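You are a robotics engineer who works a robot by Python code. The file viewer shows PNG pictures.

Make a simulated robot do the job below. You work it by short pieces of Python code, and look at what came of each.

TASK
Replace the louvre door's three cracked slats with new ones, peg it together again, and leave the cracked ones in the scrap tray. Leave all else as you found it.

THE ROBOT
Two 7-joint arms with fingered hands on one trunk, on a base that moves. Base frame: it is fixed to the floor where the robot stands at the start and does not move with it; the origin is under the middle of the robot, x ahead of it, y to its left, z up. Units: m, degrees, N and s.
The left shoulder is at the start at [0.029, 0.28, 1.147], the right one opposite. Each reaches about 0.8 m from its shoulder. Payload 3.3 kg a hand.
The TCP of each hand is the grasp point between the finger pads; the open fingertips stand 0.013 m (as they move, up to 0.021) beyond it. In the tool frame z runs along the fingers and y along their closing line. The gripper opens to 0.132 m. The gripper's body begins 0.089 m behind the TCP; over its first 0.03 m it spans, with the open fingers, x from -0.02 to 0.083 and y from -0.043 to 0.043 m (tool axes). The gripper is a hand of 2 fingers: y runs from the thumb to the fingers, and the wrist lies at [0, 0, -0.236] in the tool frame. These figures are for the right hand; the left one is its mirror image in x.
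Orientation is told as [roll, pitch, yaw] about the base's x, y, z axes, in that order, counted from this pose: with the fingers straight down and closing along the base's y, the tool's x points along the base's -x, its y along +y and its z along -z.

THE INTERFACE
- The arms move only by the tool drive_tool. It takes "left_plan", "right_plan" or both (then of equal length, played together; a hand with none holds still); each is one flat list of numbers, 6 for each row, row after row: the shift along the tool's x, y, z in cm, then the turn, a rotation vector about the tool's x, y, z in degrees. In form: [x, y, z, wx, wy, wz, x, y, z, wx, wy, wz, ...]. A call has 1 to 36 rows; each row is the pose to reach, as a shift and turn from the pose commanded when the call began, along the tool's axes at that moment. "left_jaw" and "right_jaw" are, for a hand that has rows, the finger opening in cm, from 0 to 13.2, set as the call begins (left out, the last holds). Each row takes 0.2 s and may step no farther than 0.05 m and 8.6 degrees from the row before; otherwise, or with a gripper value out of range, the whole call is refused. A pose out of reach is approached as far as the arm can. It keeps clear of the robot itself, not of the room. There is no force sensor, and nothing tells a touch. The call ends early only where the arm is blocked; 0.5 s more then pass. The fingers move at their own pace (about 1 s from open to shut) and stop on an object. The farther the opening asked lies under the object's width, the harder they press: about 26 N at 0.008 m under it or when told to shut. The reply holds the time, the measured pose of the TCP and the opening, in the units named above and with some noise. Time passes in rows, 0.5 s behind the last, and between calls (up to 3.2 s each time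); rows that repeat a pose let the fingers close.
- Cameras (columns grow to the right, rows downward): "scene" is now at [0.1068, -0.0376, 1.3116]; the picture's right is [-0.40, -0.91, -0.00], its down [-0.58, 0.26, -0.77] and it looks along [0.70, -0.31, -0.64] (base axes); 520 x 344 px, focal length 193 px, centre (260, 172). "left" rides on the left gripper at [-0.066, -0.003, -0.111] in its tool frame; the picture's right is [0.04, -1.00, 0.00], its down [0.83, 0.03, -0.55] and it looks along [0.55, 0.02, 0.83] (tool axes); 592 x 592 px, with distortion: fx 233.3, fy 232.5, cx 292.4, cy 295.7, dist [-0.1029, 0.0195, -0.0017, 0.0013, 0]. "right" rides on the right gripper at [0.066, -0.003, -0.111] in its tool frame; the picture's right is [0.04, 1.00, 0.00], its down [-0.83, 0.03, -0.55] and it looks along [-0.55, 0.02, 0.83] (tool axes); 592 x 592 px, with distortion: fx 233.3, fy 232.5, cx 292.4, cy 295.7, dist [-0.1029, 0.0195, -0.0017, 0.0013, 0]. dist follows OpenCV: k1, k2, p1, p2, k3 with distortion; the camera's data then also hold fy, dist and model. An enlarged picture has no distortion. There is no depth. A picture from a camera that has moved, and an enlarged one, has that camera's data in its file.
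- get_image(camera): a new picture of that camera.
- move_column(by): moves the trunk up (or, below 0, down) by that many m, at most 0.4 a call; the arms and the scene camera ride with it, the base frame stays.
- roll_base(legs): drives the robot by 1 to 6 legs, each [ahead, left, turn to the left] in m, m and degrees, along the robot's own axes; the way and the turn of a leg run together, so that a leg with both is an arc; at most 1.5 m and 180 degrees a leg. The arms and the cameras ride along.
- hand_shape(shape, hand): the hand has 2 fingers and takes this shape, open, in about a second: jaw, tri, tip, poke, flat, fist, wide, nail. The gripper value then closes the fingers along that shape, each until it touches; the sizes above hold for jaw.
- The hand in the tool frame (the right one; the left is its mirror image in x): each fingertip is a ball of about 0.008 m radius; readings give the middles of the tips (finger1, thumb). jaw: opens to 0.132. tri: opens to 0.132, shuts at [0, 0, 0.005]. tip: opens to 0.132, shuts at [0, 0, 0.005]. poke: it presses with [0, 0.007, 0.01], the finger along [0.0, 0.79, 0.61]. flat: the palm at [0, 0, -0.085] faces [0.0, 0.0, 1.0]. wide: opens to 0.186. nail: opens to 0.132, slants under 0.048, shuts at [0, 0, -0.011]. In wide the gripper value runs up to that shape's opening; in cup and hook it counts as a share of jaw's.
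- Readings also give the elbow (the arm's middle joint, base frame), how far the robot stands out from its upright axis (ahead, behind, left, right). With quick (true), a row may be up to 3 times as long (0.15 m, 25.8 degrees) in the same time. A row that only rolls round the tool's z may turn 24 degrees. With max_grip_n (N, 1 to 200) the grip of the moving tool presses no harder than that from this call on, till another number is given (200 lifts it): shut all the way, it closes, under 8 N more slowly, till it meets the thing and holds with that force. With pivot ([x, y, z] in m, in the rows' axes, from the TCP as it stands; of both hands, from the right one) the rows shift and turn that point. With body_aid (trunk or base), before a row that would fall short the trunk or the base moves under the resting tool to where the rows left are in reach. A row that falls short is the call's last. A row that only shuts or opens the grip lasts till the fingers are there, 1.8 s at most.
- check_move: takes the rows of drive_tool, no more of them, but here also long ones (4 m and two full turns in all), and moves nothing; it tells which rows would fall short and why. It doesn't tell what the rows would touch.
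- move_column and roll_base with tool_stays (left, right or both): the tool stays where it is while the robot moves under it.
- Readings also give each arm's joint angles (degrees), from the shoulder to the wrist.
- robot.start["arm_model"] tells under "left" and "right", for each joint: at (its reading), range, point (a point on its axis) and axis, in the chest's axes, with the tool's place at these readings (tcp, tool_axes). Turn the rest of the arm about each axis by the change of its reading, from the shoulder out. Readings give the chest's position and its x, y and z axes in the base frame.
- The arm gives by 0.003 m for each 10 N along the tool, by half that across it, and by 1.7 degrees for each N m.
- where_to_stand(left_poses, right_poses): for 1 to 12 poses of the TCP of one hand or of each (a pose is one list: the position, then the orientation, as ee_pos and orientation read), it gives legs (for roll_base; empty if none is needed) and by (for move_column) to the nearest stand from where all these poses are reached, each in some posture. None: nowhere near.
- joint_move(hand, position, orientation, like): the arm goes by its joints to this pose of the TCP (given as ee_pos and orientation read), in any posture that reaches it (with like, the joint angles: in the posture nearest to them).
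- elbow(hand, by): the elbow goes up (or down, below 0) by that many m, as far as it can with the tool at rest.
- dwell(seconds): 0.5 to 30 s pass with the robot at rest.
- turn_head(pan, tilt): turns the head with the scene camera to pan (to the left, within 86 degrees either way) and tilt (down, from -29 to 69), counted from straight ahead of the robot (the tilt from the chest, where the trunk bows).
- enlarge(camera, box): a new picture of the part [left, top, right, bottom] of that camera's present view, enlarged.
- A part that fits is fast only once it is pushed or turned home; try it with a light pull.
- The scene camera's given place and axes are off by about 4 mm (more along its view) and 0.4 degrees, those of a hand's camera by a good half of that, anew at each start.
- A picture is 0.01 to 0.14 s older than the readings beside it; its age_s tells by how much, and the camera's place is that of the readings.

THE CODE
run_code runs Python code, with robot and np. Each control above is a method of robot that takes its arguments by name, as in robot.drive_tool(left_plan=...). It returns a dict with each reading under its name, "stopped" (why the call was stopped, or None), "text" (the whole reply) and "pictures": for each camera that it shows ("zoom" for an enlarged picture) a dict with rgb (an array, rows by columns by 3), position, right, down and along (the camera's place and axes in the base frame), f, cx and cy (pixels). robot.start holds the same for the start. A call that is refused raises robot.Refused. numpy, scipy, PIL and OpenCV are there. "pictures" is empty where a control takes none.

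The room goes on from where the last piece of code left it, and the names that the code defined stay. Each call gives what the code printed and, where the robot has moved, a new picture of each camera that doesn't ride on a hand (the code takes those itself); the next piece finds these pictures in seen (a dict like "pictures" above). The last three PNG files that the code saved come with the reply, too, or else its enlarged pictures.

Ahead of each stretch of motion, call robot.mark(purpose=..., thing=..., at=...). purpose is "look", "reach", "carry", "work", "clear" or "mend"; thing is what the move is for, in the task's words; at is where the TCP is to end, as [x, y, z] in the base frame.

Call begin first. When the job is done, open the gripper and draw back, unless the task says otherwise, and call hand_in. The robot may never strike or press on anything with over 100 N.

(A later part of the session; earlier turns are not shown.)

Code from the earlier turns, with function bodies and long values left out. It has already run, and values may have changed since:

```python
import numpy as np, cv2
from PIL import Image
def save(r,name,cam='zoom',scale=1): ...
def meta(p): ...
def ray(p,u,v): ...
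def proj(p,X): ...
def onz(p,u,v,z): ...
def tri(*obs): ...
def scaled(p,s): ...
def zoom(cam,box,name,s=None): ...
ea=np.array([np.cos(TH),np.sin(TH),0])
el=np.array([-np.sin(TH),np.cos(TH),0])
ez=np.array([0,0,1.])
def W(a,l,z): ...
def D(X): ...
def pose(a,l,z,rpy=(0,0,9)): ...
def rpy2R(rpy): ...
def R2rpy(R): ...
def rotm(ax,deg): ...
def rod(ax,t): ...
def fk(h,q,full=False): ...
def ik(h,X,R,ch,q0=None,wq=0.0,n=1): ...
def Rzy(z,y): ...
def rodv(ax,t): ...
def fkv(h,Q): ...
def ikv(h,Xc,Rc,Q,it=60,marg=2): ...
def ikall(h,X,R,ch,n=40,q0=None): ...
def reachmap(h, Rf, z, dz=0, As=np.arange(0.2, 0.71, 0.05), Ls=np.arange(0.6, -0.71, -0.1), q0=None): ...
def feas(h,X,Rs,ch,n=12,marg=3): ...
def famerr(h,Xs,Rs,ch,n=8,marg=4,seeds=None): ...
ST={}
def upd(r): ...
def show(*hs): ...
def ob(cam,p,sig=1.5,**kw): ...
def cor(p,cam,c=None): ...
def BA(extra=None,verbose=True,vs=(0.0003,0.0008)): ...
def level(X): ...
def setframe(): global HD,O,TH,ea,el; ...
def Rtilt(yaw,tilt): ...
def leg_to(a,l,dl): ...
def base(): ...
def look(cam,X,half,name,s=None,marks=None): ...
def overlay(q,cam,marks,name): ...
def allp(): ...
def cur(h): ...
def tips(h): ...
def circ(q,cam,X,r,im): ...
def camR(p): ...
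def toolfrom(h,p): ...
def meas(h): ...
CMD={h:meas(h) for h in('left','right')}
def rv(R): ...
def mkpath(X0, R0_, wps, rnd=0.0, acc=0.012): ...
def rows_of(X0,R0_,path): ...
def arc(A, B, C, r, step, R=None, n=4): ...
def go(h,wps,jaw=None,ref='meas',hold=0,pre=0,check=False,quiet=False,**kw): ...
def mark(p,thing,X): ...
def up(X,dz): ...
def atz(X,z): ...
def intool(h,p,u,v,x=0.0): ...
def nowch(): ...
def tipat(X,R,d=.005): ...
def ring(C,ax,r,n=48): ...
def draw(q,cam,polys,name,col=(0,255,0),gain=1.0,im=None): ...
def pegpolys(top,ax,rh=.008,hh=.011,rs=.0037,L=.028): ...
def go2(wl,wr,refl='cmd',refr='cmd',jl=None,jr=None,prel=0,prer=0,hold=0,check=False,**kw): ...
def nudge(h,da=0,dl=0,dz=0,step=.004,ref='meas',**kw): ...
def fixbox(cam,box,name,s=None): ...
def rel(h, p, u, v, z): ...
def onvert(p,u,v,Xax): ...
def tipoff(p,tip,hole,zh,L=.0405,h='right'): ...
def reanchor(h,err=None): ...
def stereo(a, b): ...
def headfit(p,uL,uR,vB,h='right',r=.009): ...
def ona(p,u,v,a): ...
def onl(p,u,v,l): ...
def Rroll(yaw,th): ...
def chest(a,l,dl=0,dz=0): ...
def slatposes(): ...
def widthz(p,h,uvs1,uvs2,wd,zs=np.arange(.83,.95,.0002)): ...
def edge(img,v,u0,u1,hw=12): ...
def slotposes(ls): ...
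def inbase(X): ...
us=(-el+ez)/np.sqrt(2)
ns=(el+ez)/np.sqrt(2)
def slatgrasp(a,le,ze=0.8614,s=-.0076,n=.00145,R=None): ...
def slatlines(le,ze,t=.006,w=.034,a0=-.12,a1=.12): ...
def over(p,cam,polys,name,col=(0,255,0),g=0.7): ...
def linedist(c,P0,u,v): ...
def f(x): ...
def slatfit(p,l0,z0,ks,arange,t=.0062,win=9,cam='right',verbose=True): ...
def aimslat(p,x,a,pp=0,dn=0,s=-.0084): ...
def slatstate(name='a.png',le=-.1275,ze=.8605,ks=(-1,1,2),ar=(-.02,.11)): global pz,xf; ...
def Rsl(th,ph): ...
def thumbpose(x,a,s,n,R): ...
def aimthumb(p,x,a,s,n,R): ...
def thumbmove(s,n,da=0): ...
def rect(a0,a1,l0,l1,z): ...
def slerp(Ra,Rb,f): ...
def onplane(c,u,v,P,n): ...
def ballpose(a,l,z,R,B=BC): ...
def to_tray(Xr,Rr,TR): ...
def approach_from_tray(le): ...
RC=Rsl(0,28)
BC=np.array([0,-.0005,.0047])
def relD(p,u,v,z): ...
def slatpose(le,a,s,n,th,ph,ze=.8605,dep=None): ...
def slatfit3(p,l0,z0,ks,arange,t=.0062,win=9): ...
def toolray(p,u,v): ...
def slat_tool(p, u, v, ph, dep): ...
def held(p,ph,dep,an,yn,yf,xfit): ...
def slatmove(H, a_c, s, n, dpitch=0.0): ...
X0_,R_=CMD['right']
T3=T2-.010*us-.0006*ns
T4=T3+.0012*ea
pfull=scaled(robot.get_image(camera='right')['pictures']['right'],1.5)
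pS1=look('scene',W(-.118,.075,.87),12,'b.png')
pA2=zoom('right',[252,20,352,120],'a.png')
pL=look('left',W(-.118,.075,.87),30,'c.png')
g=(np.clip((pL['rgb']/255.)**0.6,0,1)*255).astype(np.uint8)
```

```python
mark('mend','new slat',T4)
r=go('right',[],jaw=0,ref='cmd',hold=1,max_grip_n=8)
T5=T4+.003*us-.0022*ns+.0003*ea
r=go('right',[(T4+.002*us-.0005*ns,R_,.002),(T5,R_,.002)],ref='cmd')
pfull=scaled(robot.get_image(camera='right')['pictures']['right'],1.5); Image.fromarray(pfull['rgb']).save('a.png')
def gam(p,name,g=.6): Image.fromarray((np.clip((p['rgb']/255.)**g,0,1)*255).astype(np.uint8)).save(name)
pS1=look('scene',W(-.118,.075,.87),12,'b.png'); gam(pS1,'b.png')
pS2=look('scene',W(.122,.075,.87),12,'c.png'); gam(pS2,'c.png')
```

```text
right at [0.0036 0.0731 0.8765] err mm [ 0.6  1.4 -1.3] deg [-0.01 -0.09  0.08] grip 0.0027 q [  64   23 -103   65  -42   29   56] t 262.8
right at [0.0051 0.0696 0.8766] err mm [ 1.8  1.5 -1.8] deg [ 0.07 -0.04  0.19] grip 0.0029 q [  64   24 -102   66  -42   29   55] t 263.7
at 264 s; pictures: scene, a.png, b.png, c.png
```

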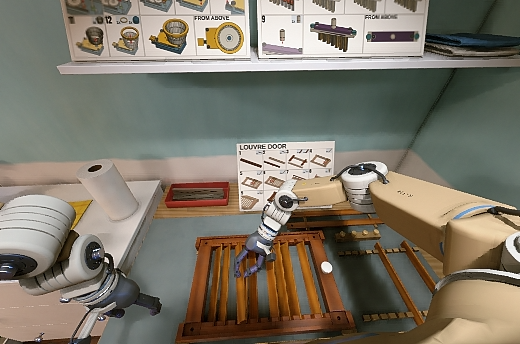

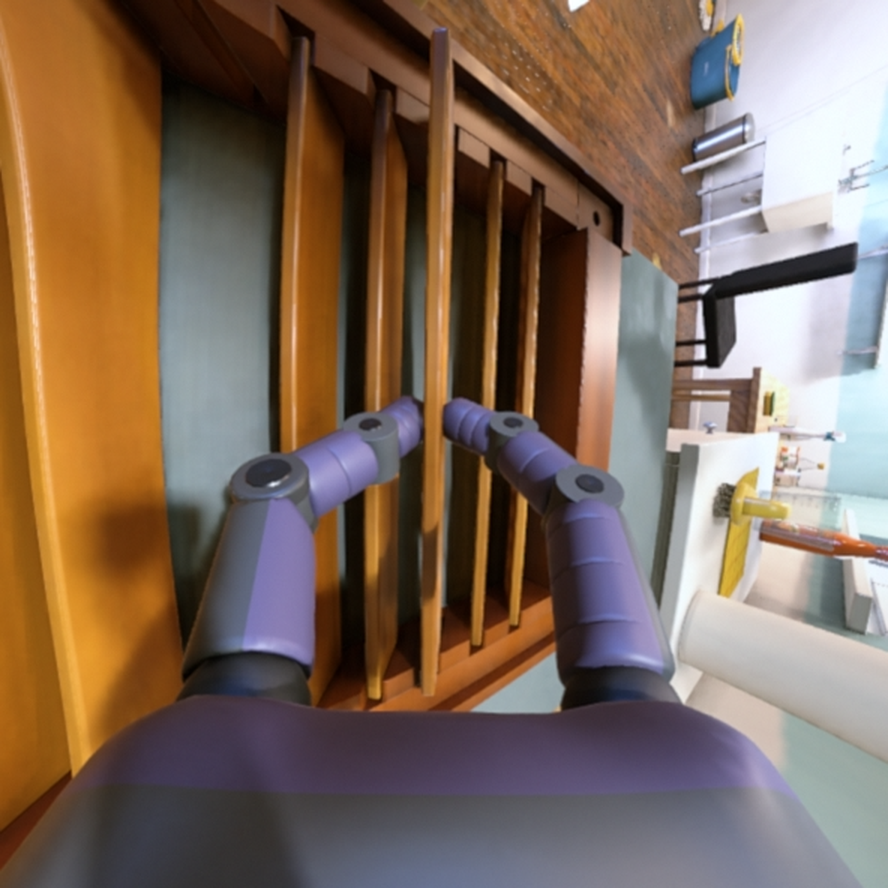

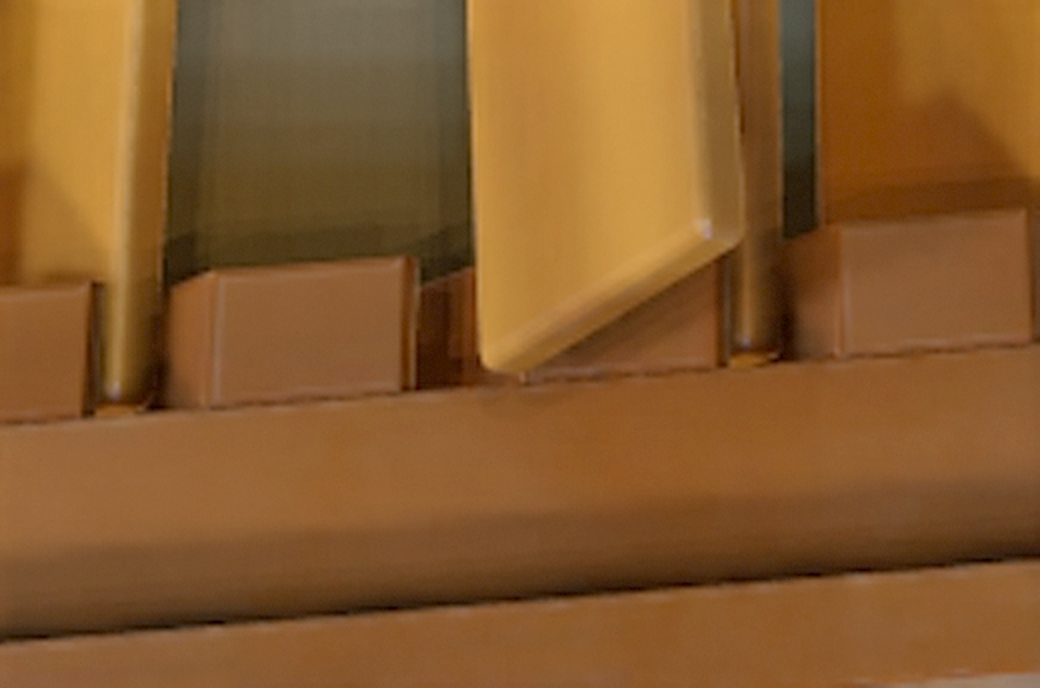

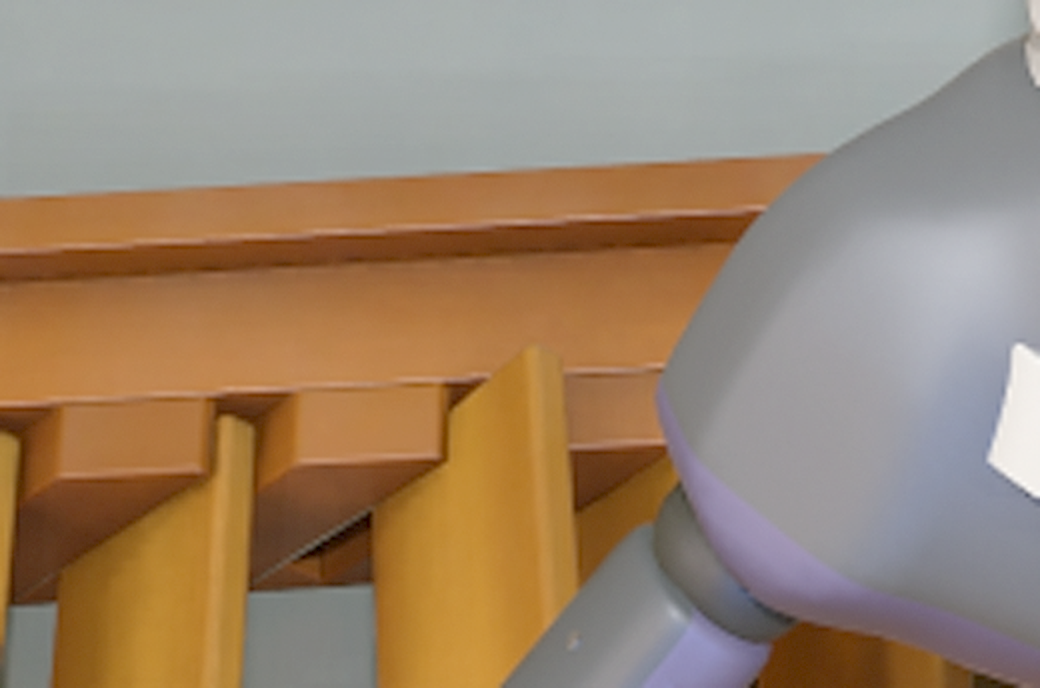

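```python
T6=T5-.006*us+.0006*ns
r=go('right',[(T6,R_,.002)],ref='cmd')
pfull=scaled(robot.get_image(camera='right')['pictures']['right'],1.5); Image.fromarray(pfull['rgb']).save('a.png')
pS1=look('scene',W(-.118,.075,.87),12,'b.png'); gam(pS1,'b.png')
pS2=look('scene',W(.122,.075,.87),12,'c.png'); gam(pS2,'c.png')
```

```text
right at [0.0037 0.0743 0.8753] err mm [0.4 1.6 0.8] deg [-0.02 -0.1   0.13] grip 0.0023 q [  64   23 -103   64  -42   30   55] t 264.7
at 265 s; pictures: scene, a.png, b.png, c.png
```

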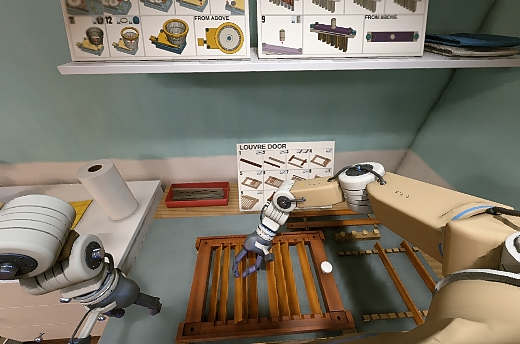

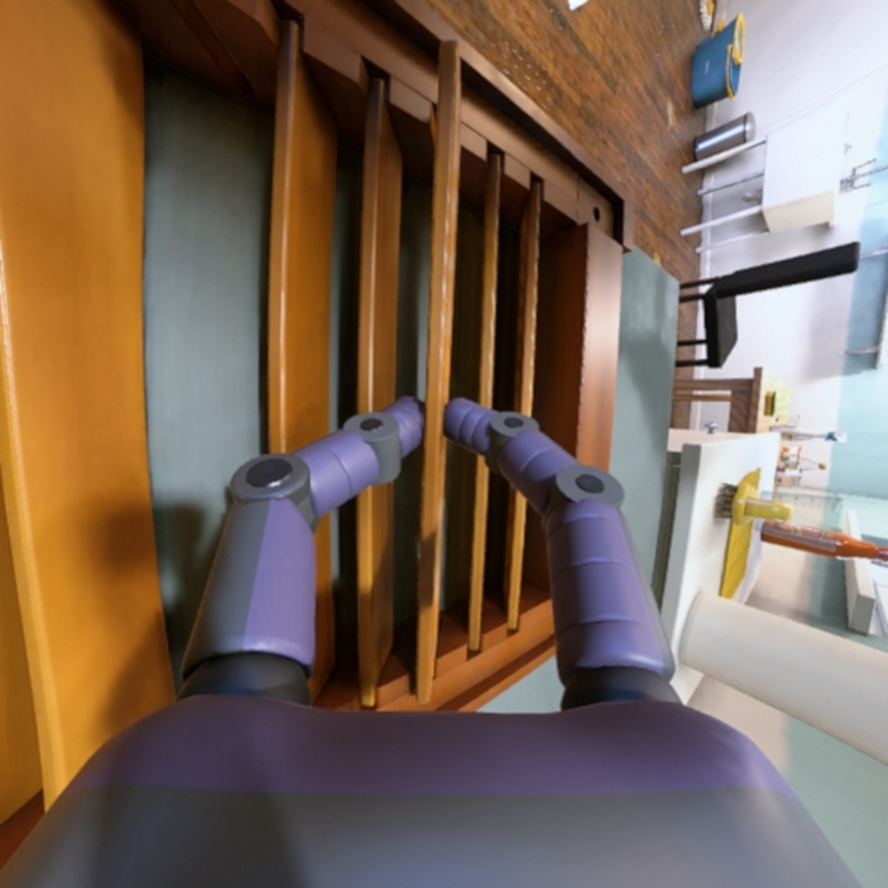

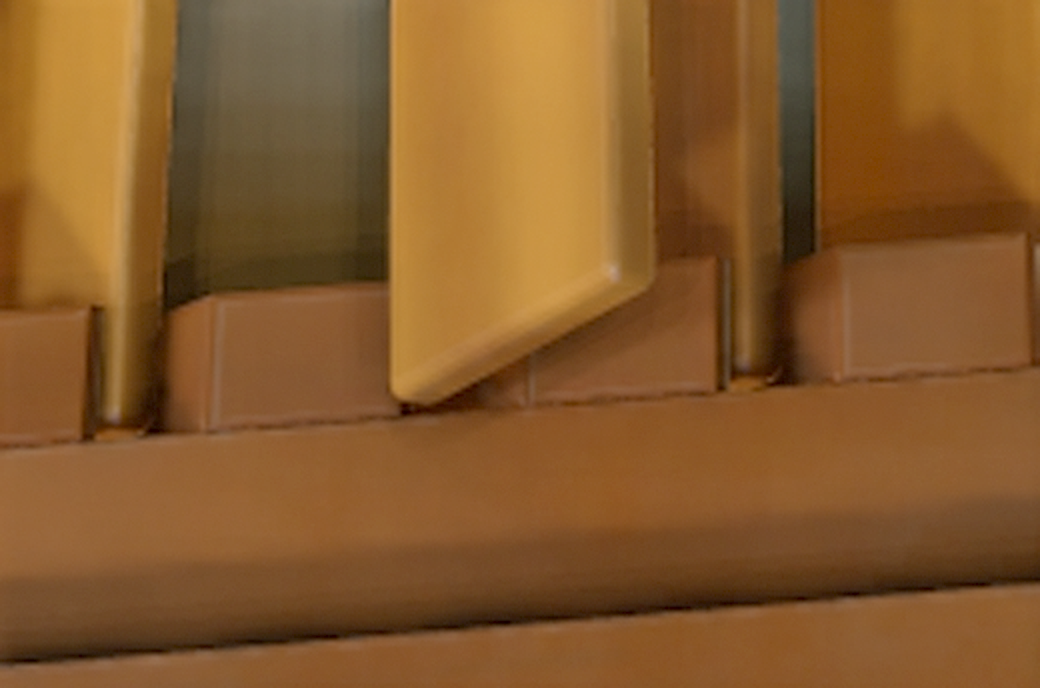

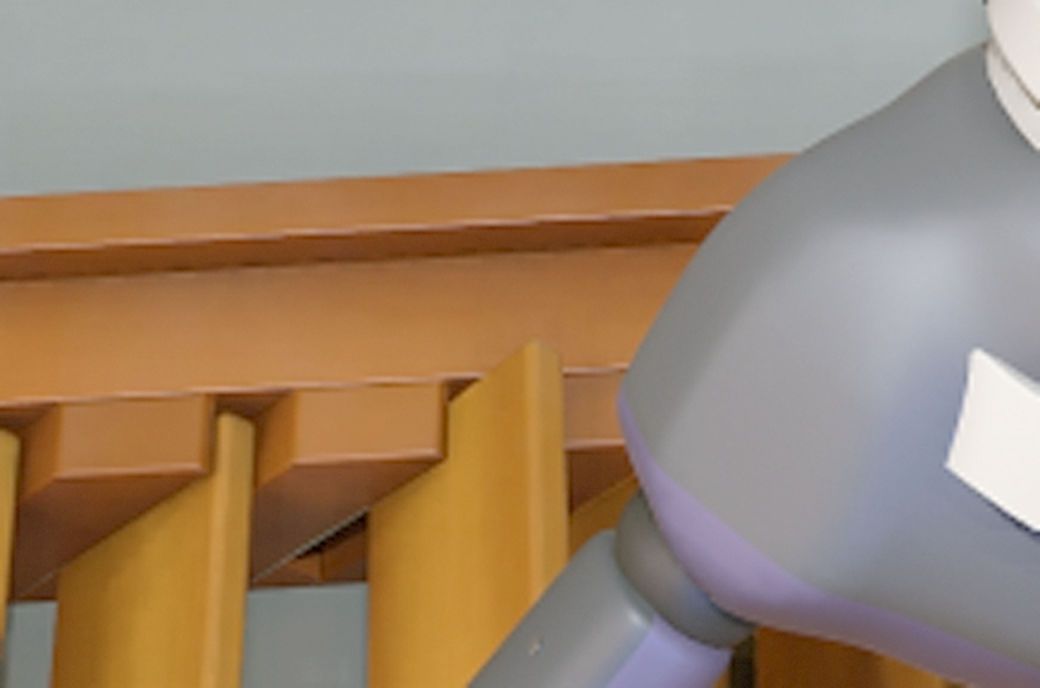

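```python
Bm=T6+R_@BC
def bp(B,dth): 
    R=rotm(ea,dth)@R_; return (B-R@BC,R)
w=[(*bp(Bm+.003*us,-5),.002,3),(*bp(Bm+.003*us-.0005*ns,-11),.002,3),(*bp(Bm-.003*us-.0005*ns,-12),.002,3)]
r=go('right',w,ref='cmd')
pfull=scaled(robot.get_image(camera='right')['pictures']['right'],1.5); Image.fromarray(pfull['rgb']).save('a.png')
pS1=look('scene',W(-.118,.075,.87),12,'b.png'); gam(pS1,'b.png')
pS2=look('scene',W(.122,.075,.87),12,'c.png'); gam(pS2,'c.png')
```

```text
right at [0.0038 0.0755 0.8711] err mm [ 0.5  0.2 -1.3] deg [ 0.04 -0.13  0.04] grip 0.0023 q [  68   15 -106   60  -50   27   62] t 266.6
at 267 s; pictures: scene, a.png, b.png, c.png
```

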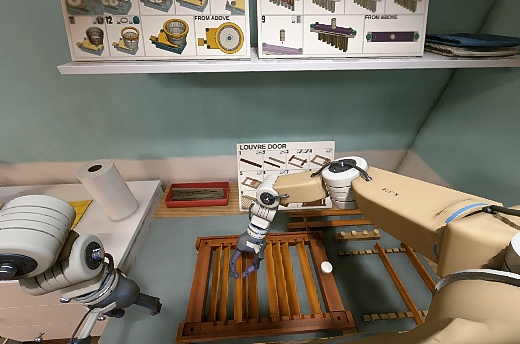

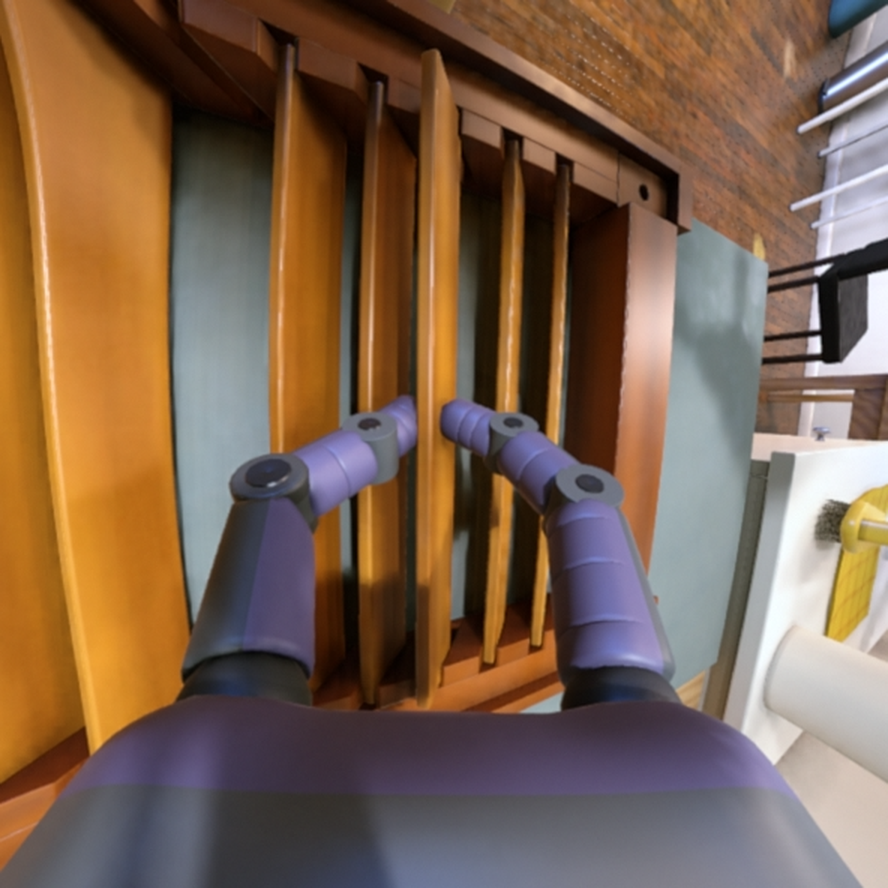

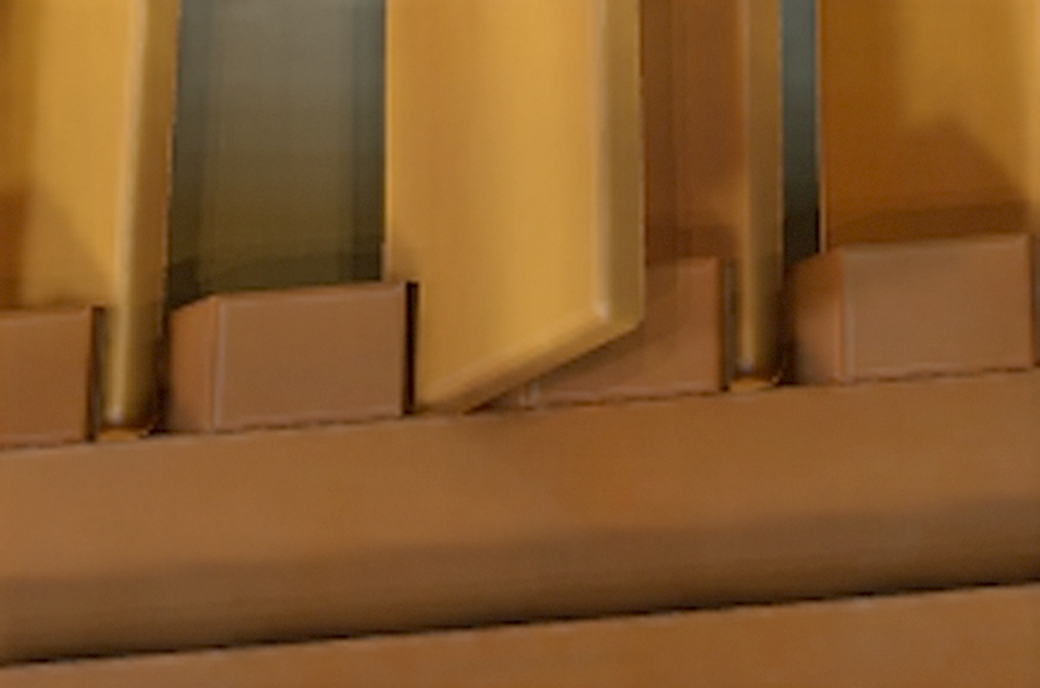

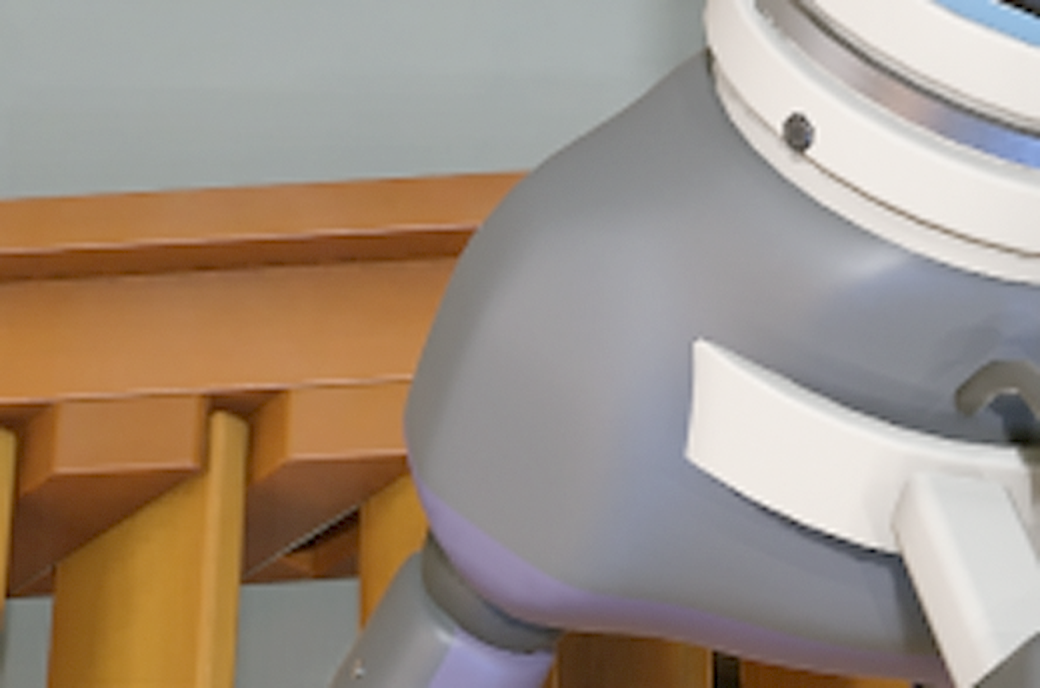

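```python
X0_,R9=CMD['right']
mark('clear','new slat',X0_+.025*us+.01*ns)
r=go('right',[(X0_+.002*us+.001*ns,R9,.002),(X0_+.012*us+.002*ns,R9,.005),(X0_+.028*us+.008*ns,R9,.008)],ref='cmd',jaw=0.85,pre=2,max_grip_n=200)
pfull=scaled(robot.get_image(camera='right')['pictures']['right'],1.5); Image.fromarray(pfull['rgb']).save('a.png')
pS1=look('scene',W(0,.07,.87),56,'b.png')
```

```text
right at [0.0051 0.0617 0.8978] err mm [ 1.8  0.5 -0. ] deg [ 0.06 -0.17 -0.03] grip 0.0077 q [  70   20 -103   69  -53   24   64] t 269.1
at 269 s; pictures: scene, a.png, b.png
```

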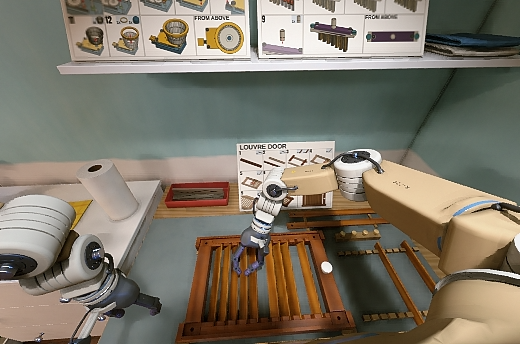

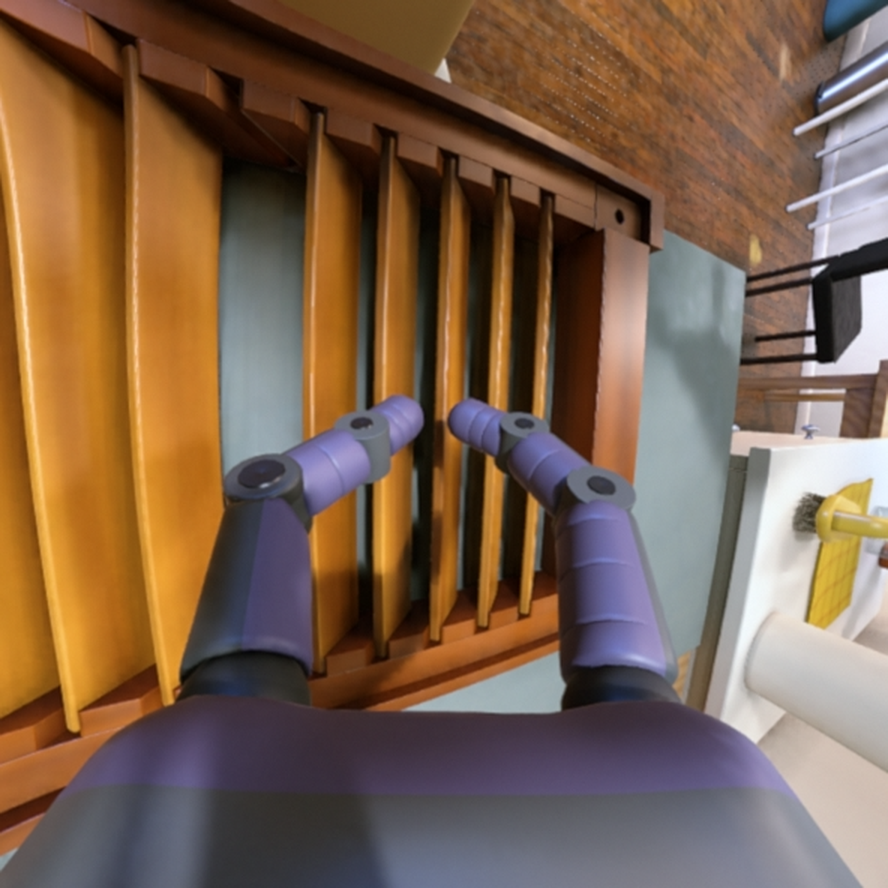

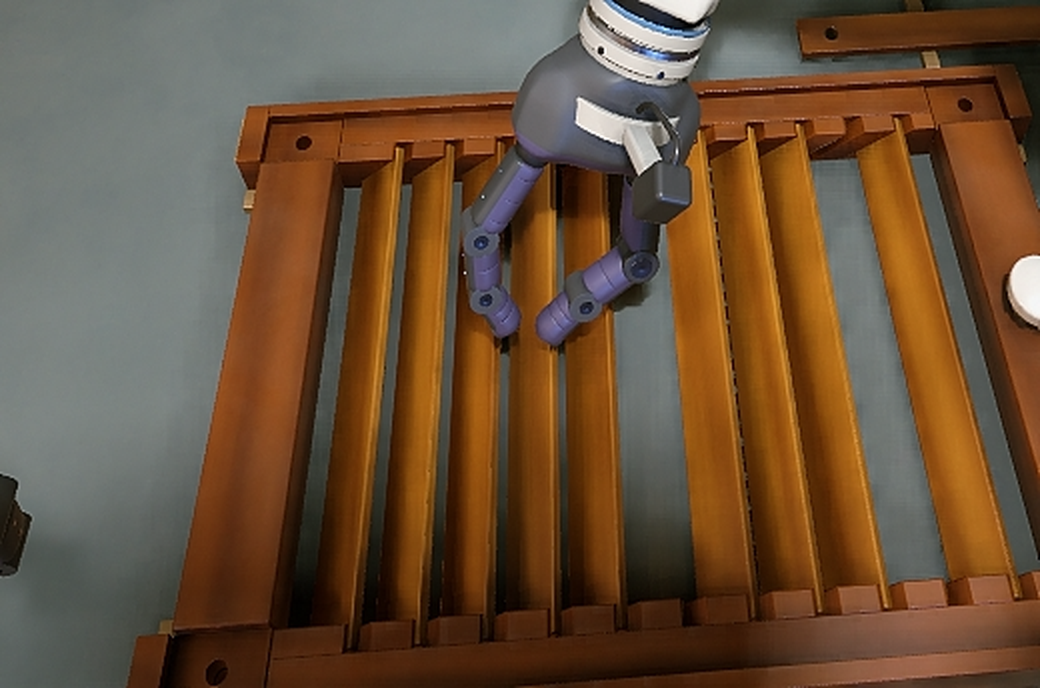

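```python
def to_comb(l,a=-.0283):
    Xr,Rr=CMD['right']; T=ballpose(a,l,.879,RC,BC)
    A=W(-.005,D(Xr)[1]-.05,.935); B=up(T,.052)
    w=[(A,Rr,.03)]+[(A+(B-A)*.8,RC,.045)]+arc(A,B,T,.035,.025,RC)[1:]+[(T,RC,.012)]
    return w,T
w,T=to_comb(-.4275)
r=go('right',w,ref='cmd',check=True)
mark('reach','new slat',up(T,-.017))
r=go('right',w,ref='cmd',jaw=1.2,hold=2)
pfull=scaled(robot.get_image(camera='right')['pictures']['right'],1.5); Image.fromarray(pfull['rgb']).save('c.png')
pA=zoom('right',[252,60,332,140],'a.png'); pB=zoom('right',[245,410,325,490],'b.png')
```

```text
19 every row is in reach
right fingertips at the last pose, as now bent (base frame): [[0.741, -0.652, 0.877], [0.745, -0.676, 0.877]]
right at [-0.026  -0.4259  0.883 ] err mm [ 0.1  1.1 -0.1] deg [-0.05  0.07  0.06] grip 0.0113 q [  76   70 -124   76  -68   19   26] t 274.2
at 274 s; pictures: scene, c.png, a.png, b.png
```

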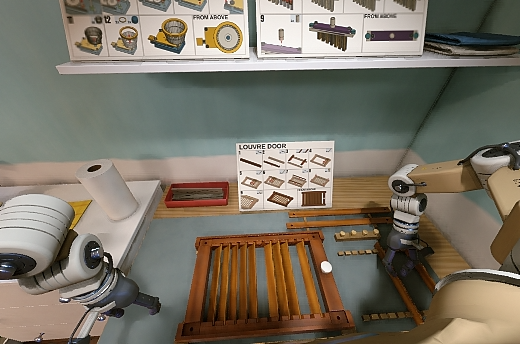

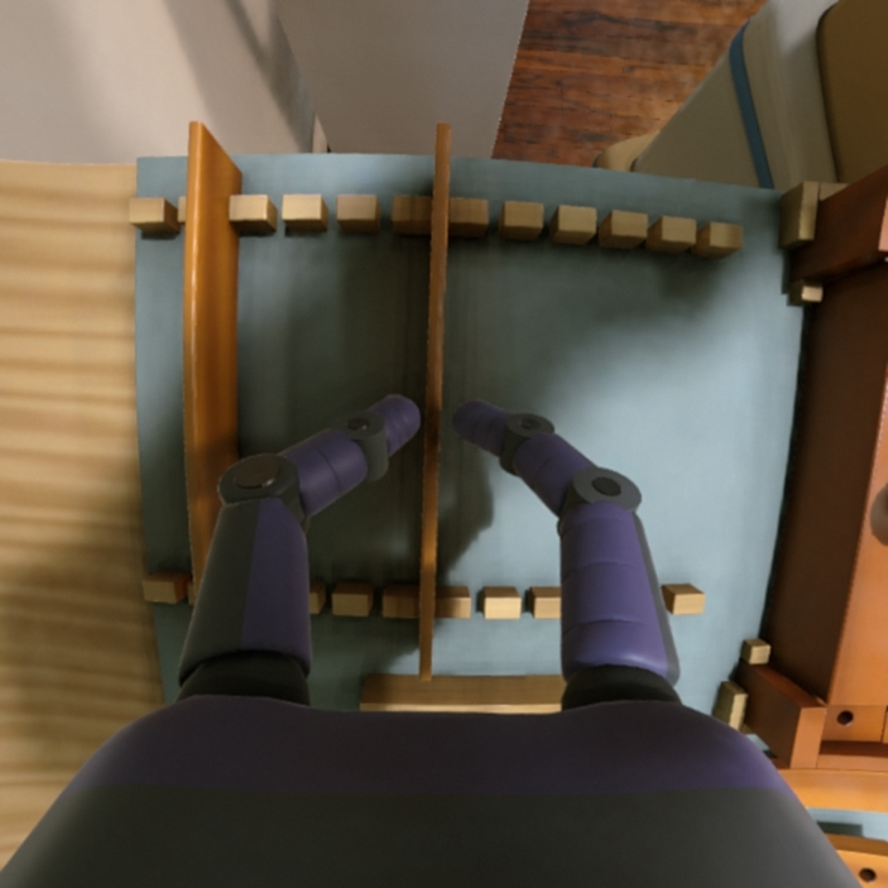

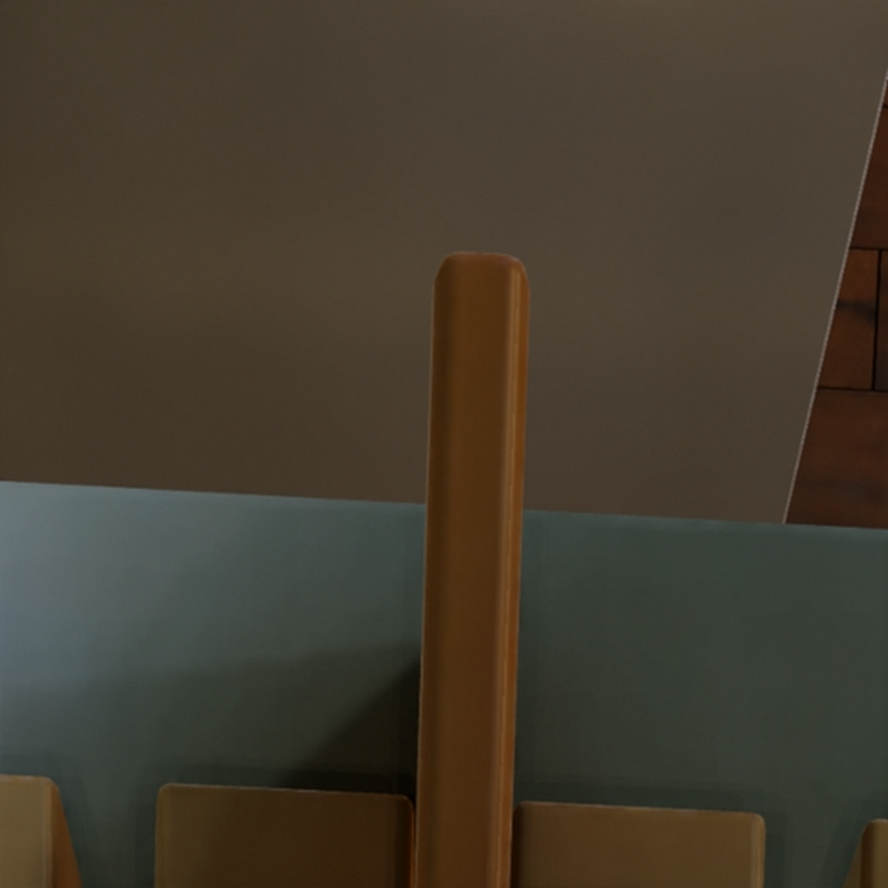

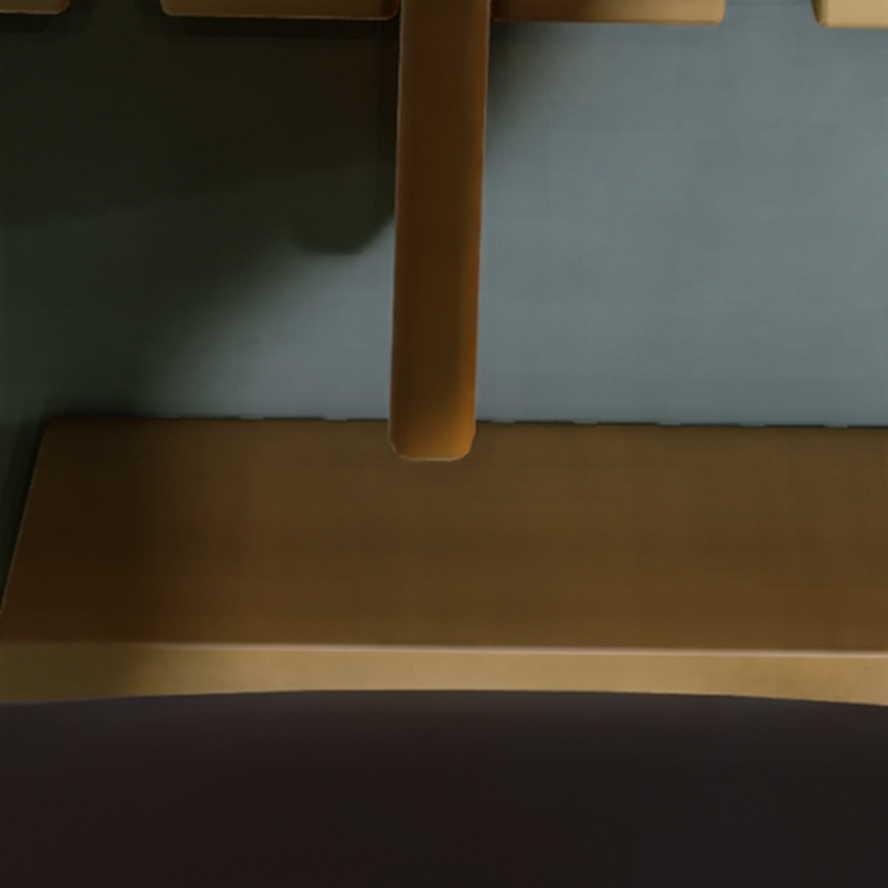

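```python
for z in (.865,.866,.867):
    a=relD(pA,483,253,z); b=relD(pB,432,461,z); print(z,a.round(1),b.round(1),round(b[0]-a[0],1))
pC=zoom('right',[105,65,185,145],'a.png')
```

```text
0.865 [-121.2   -0.6  -13.9] [122.    0.2 -13.9] 243.2
0.866 [-120.4   -0.6  -12.9] [121.1   0.2 -12.9] 241.5
0.867 [-119.6   -0.6  -11.9] [120.2   0.1 -11.9] 239.8
at 274 s; pictures: a.png
```

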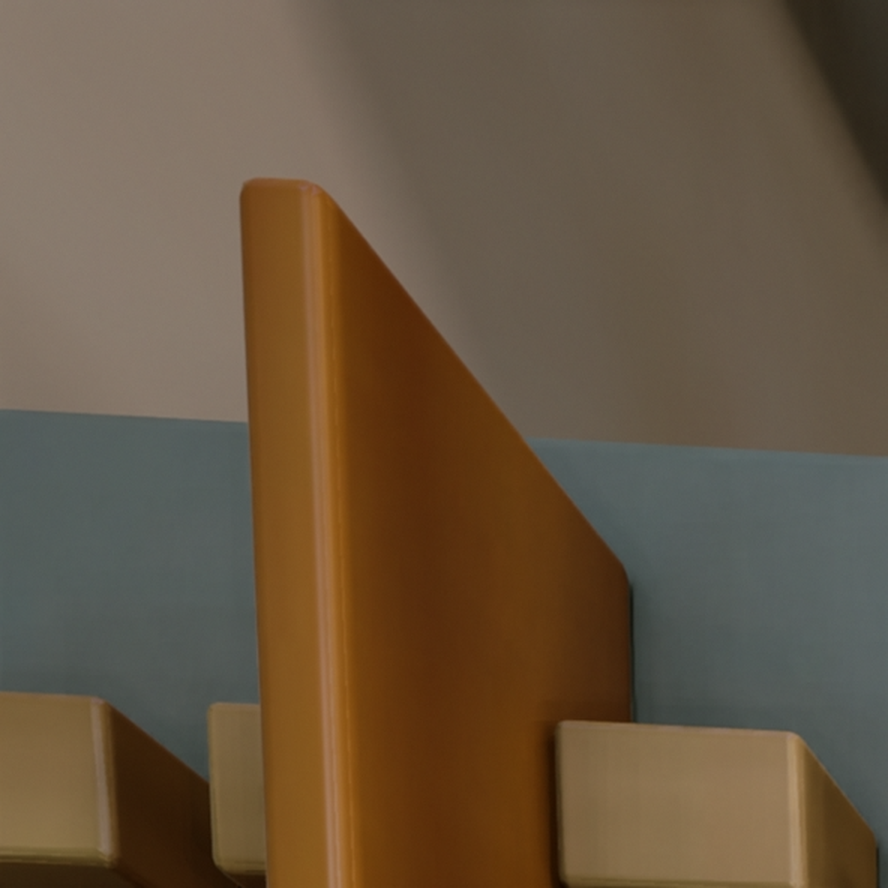

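```python
c=cor(pC,'right'); Pt=onz(c,323,180,.867); print(D(Pt),D(onz(c,238,178,.867)))
o,d=ray(c,633,577); Pb=o+d*((Pt-o)@el)/(d@el); Pb2=o+d*((Pt-o)@ea)/(d@ea); print(D(Pb),D(Pb2))
Xr,_=CMD['right']
GB=Xr+(.0003*ea-.0002*el-.0160*ez)
r=go('right',[(GB,RC,.008)],ref='cmd')
r=go('right',[],jaw=0,ref='cmd',hold=1,max_grip_n=10)
print(ST['right_fingertips'])
pA=zoom('right',[252,40,332,120],'a.png'); pG=scaled(robot.get_image(camera='right')['pictures']['right'],1.5); Image.fromarray(pG['rgb']).save('c.png')
pB=zoom('right',[245,410,325,490],'b.png')
```

```text
[-0.1476 -0.5265  0.867 ] [-0.1474 -0.5319  0.867 ]
[-0.1471 -0.5265  0.8336] [-0.1476 -0.5269  0.833 ]
right at [-0.0251 -0.4269  0.8673] err mm [0.7 0.3 0.2] deg [0.01 0.16 0.03] grip 0.0113 q [  72   67 -124   73  -65   20   25] t 275.1
right at [-0.0247 -0.4298  0.8659] err mm [ 1.1 -2.6 -1.3] deg [-0.04  0.02  0.01] grip 0.0009 q [  72   68 -124   73  -65   20   25] t 276.0
[[0.0003, 0.0088, 0.0047], [0.0002, -0.0079, 0.0044]]
at 276 s; pictures: scene, a.png, c.png, b.png
```

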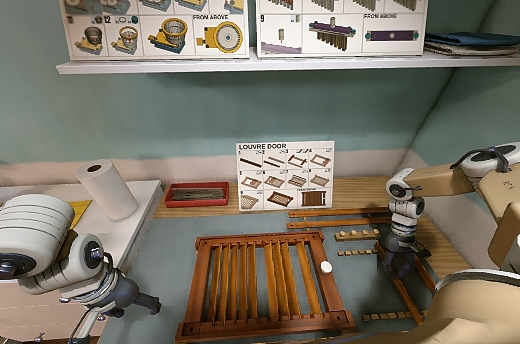

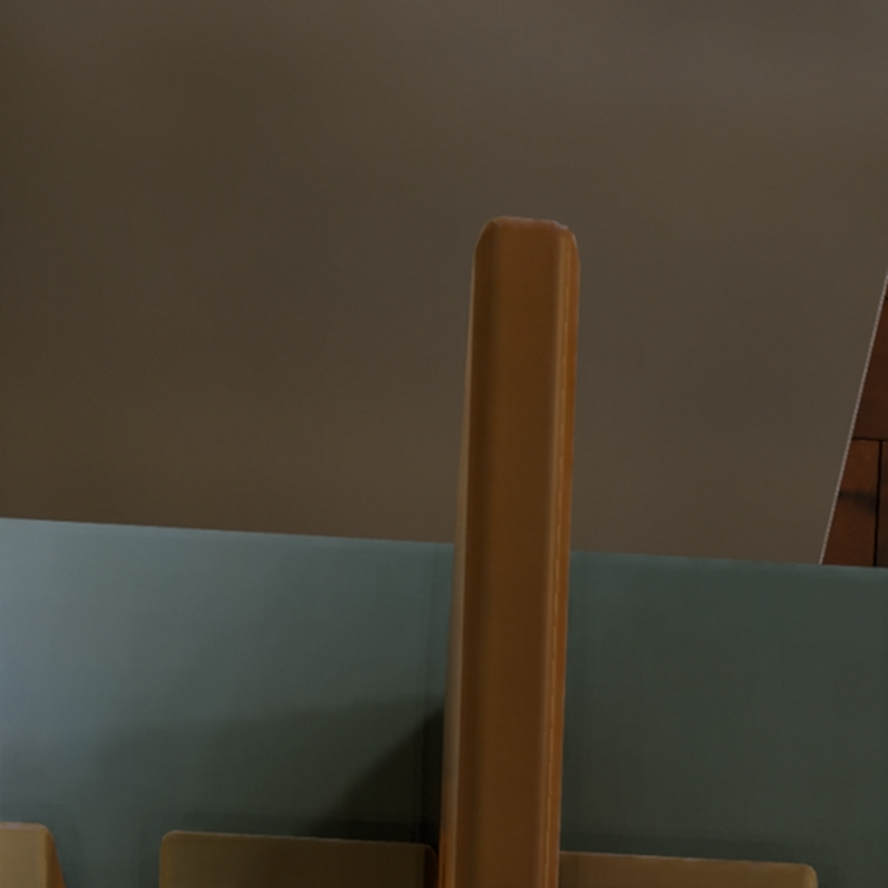

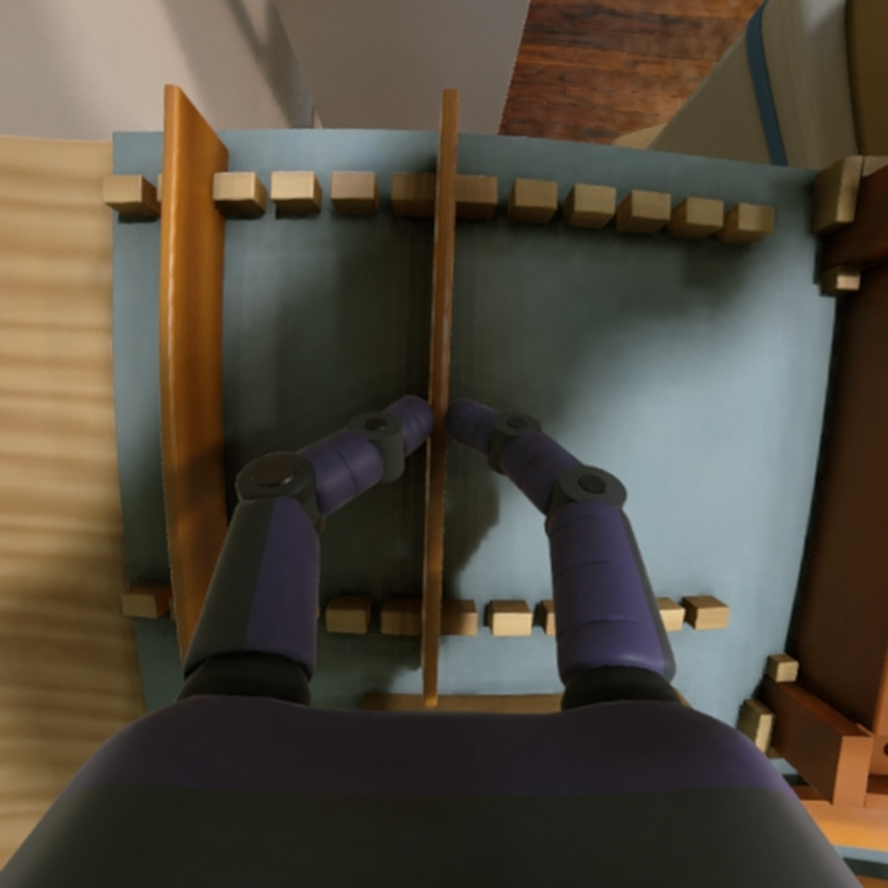

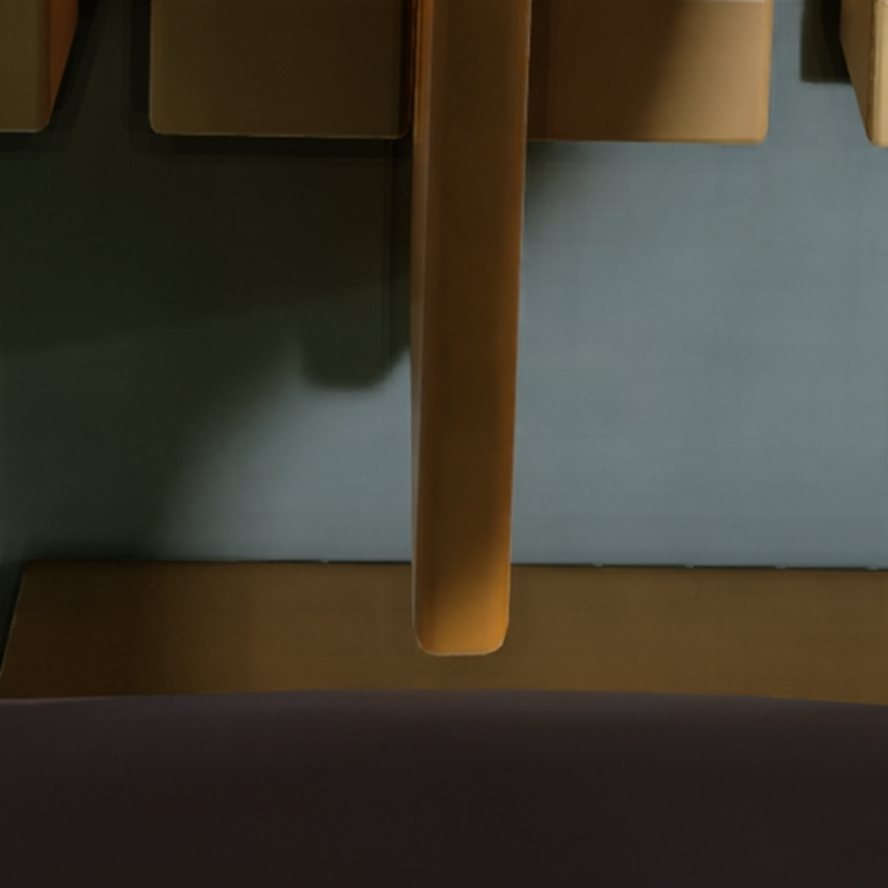

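```python
for dep in (.001,.002,.003,.004,.005):
    a=slat_tool(pA,524,217,28,dep); b=slat_tool(pB,460,655,28,dep); print(dep,a.round(1),b.round(1),round(b[0]-a[0],1))
pz=zoom('right',[252,240,332,320],'a.png'); gam(pz,'a.png',.5)
```

```text
0.001 [-122.3    0.8] [122.4   1.6] 244.7
0.002 [-121.4    0.7] [121.4   1.6] 242.8
0.003 [-120.4    0.7] [120.5   1.6] 240.9
0.004 [-119.5    0.7] [119.5   1.6] 239.0
0.005 [-118.6    0.7] [118.5   1.5] 237.1
at 276 s; pictures: a.png
```

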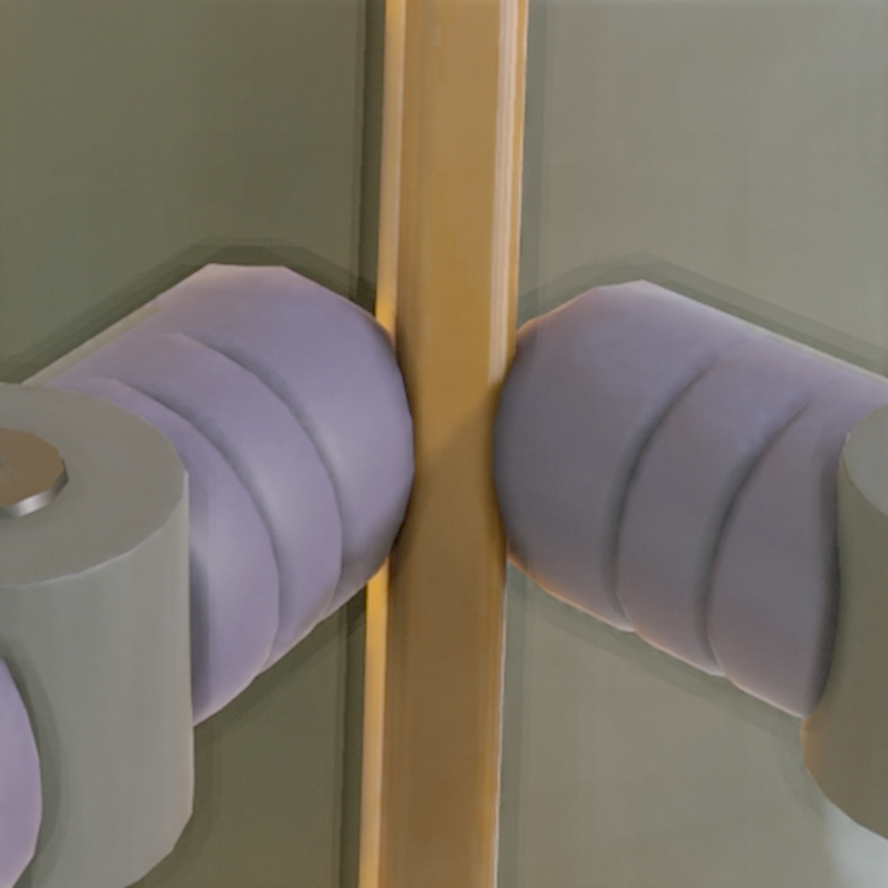

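```python
GB=GB-.003*ez+.0012*el
r=go('right',[(GB,RC,.003)],ref='cmd',jaw=0.8,pre=1,max_grip_n=200)
r=go('right',[],jaw=0,ref='cmd',hold=1,max_grip_n=10)
print(ST['right_fingertips'])
pA=zoom('right',[252,40,332,120],'a.png'); pG=scaled(robot.get_image(camera='right')['pictures']['right'],1.5)
pB=zoom('right',[245,410,325,490],'b.png')
pz=zoom('right',[252,240,332,320],'c.png'); gam(pz,'c.png',.5)
```

```text
right at [-0.0254 -0.4272  0.8637] err mm [ 0.4 -1.2 -0.4] deg [-0.07  0.04 -0.08] grip 0.0076 q [  72   67 -124   72  -64   20   26] t 277.5
right at [-0.0253 -0.4272  0.8638] err mm [ 0.5 -1.2 -0.3] deg [-0.08  0.01 -0.06] grip 0.0019 q [  72   67 -124   72  -64   20   26] t 278.6
[[0.0001, 0.0092, 0.0048], [0.0004, -0.0096, 0.004]]
at 279 s; pictures: scene, a.png, b.png, c.png
```

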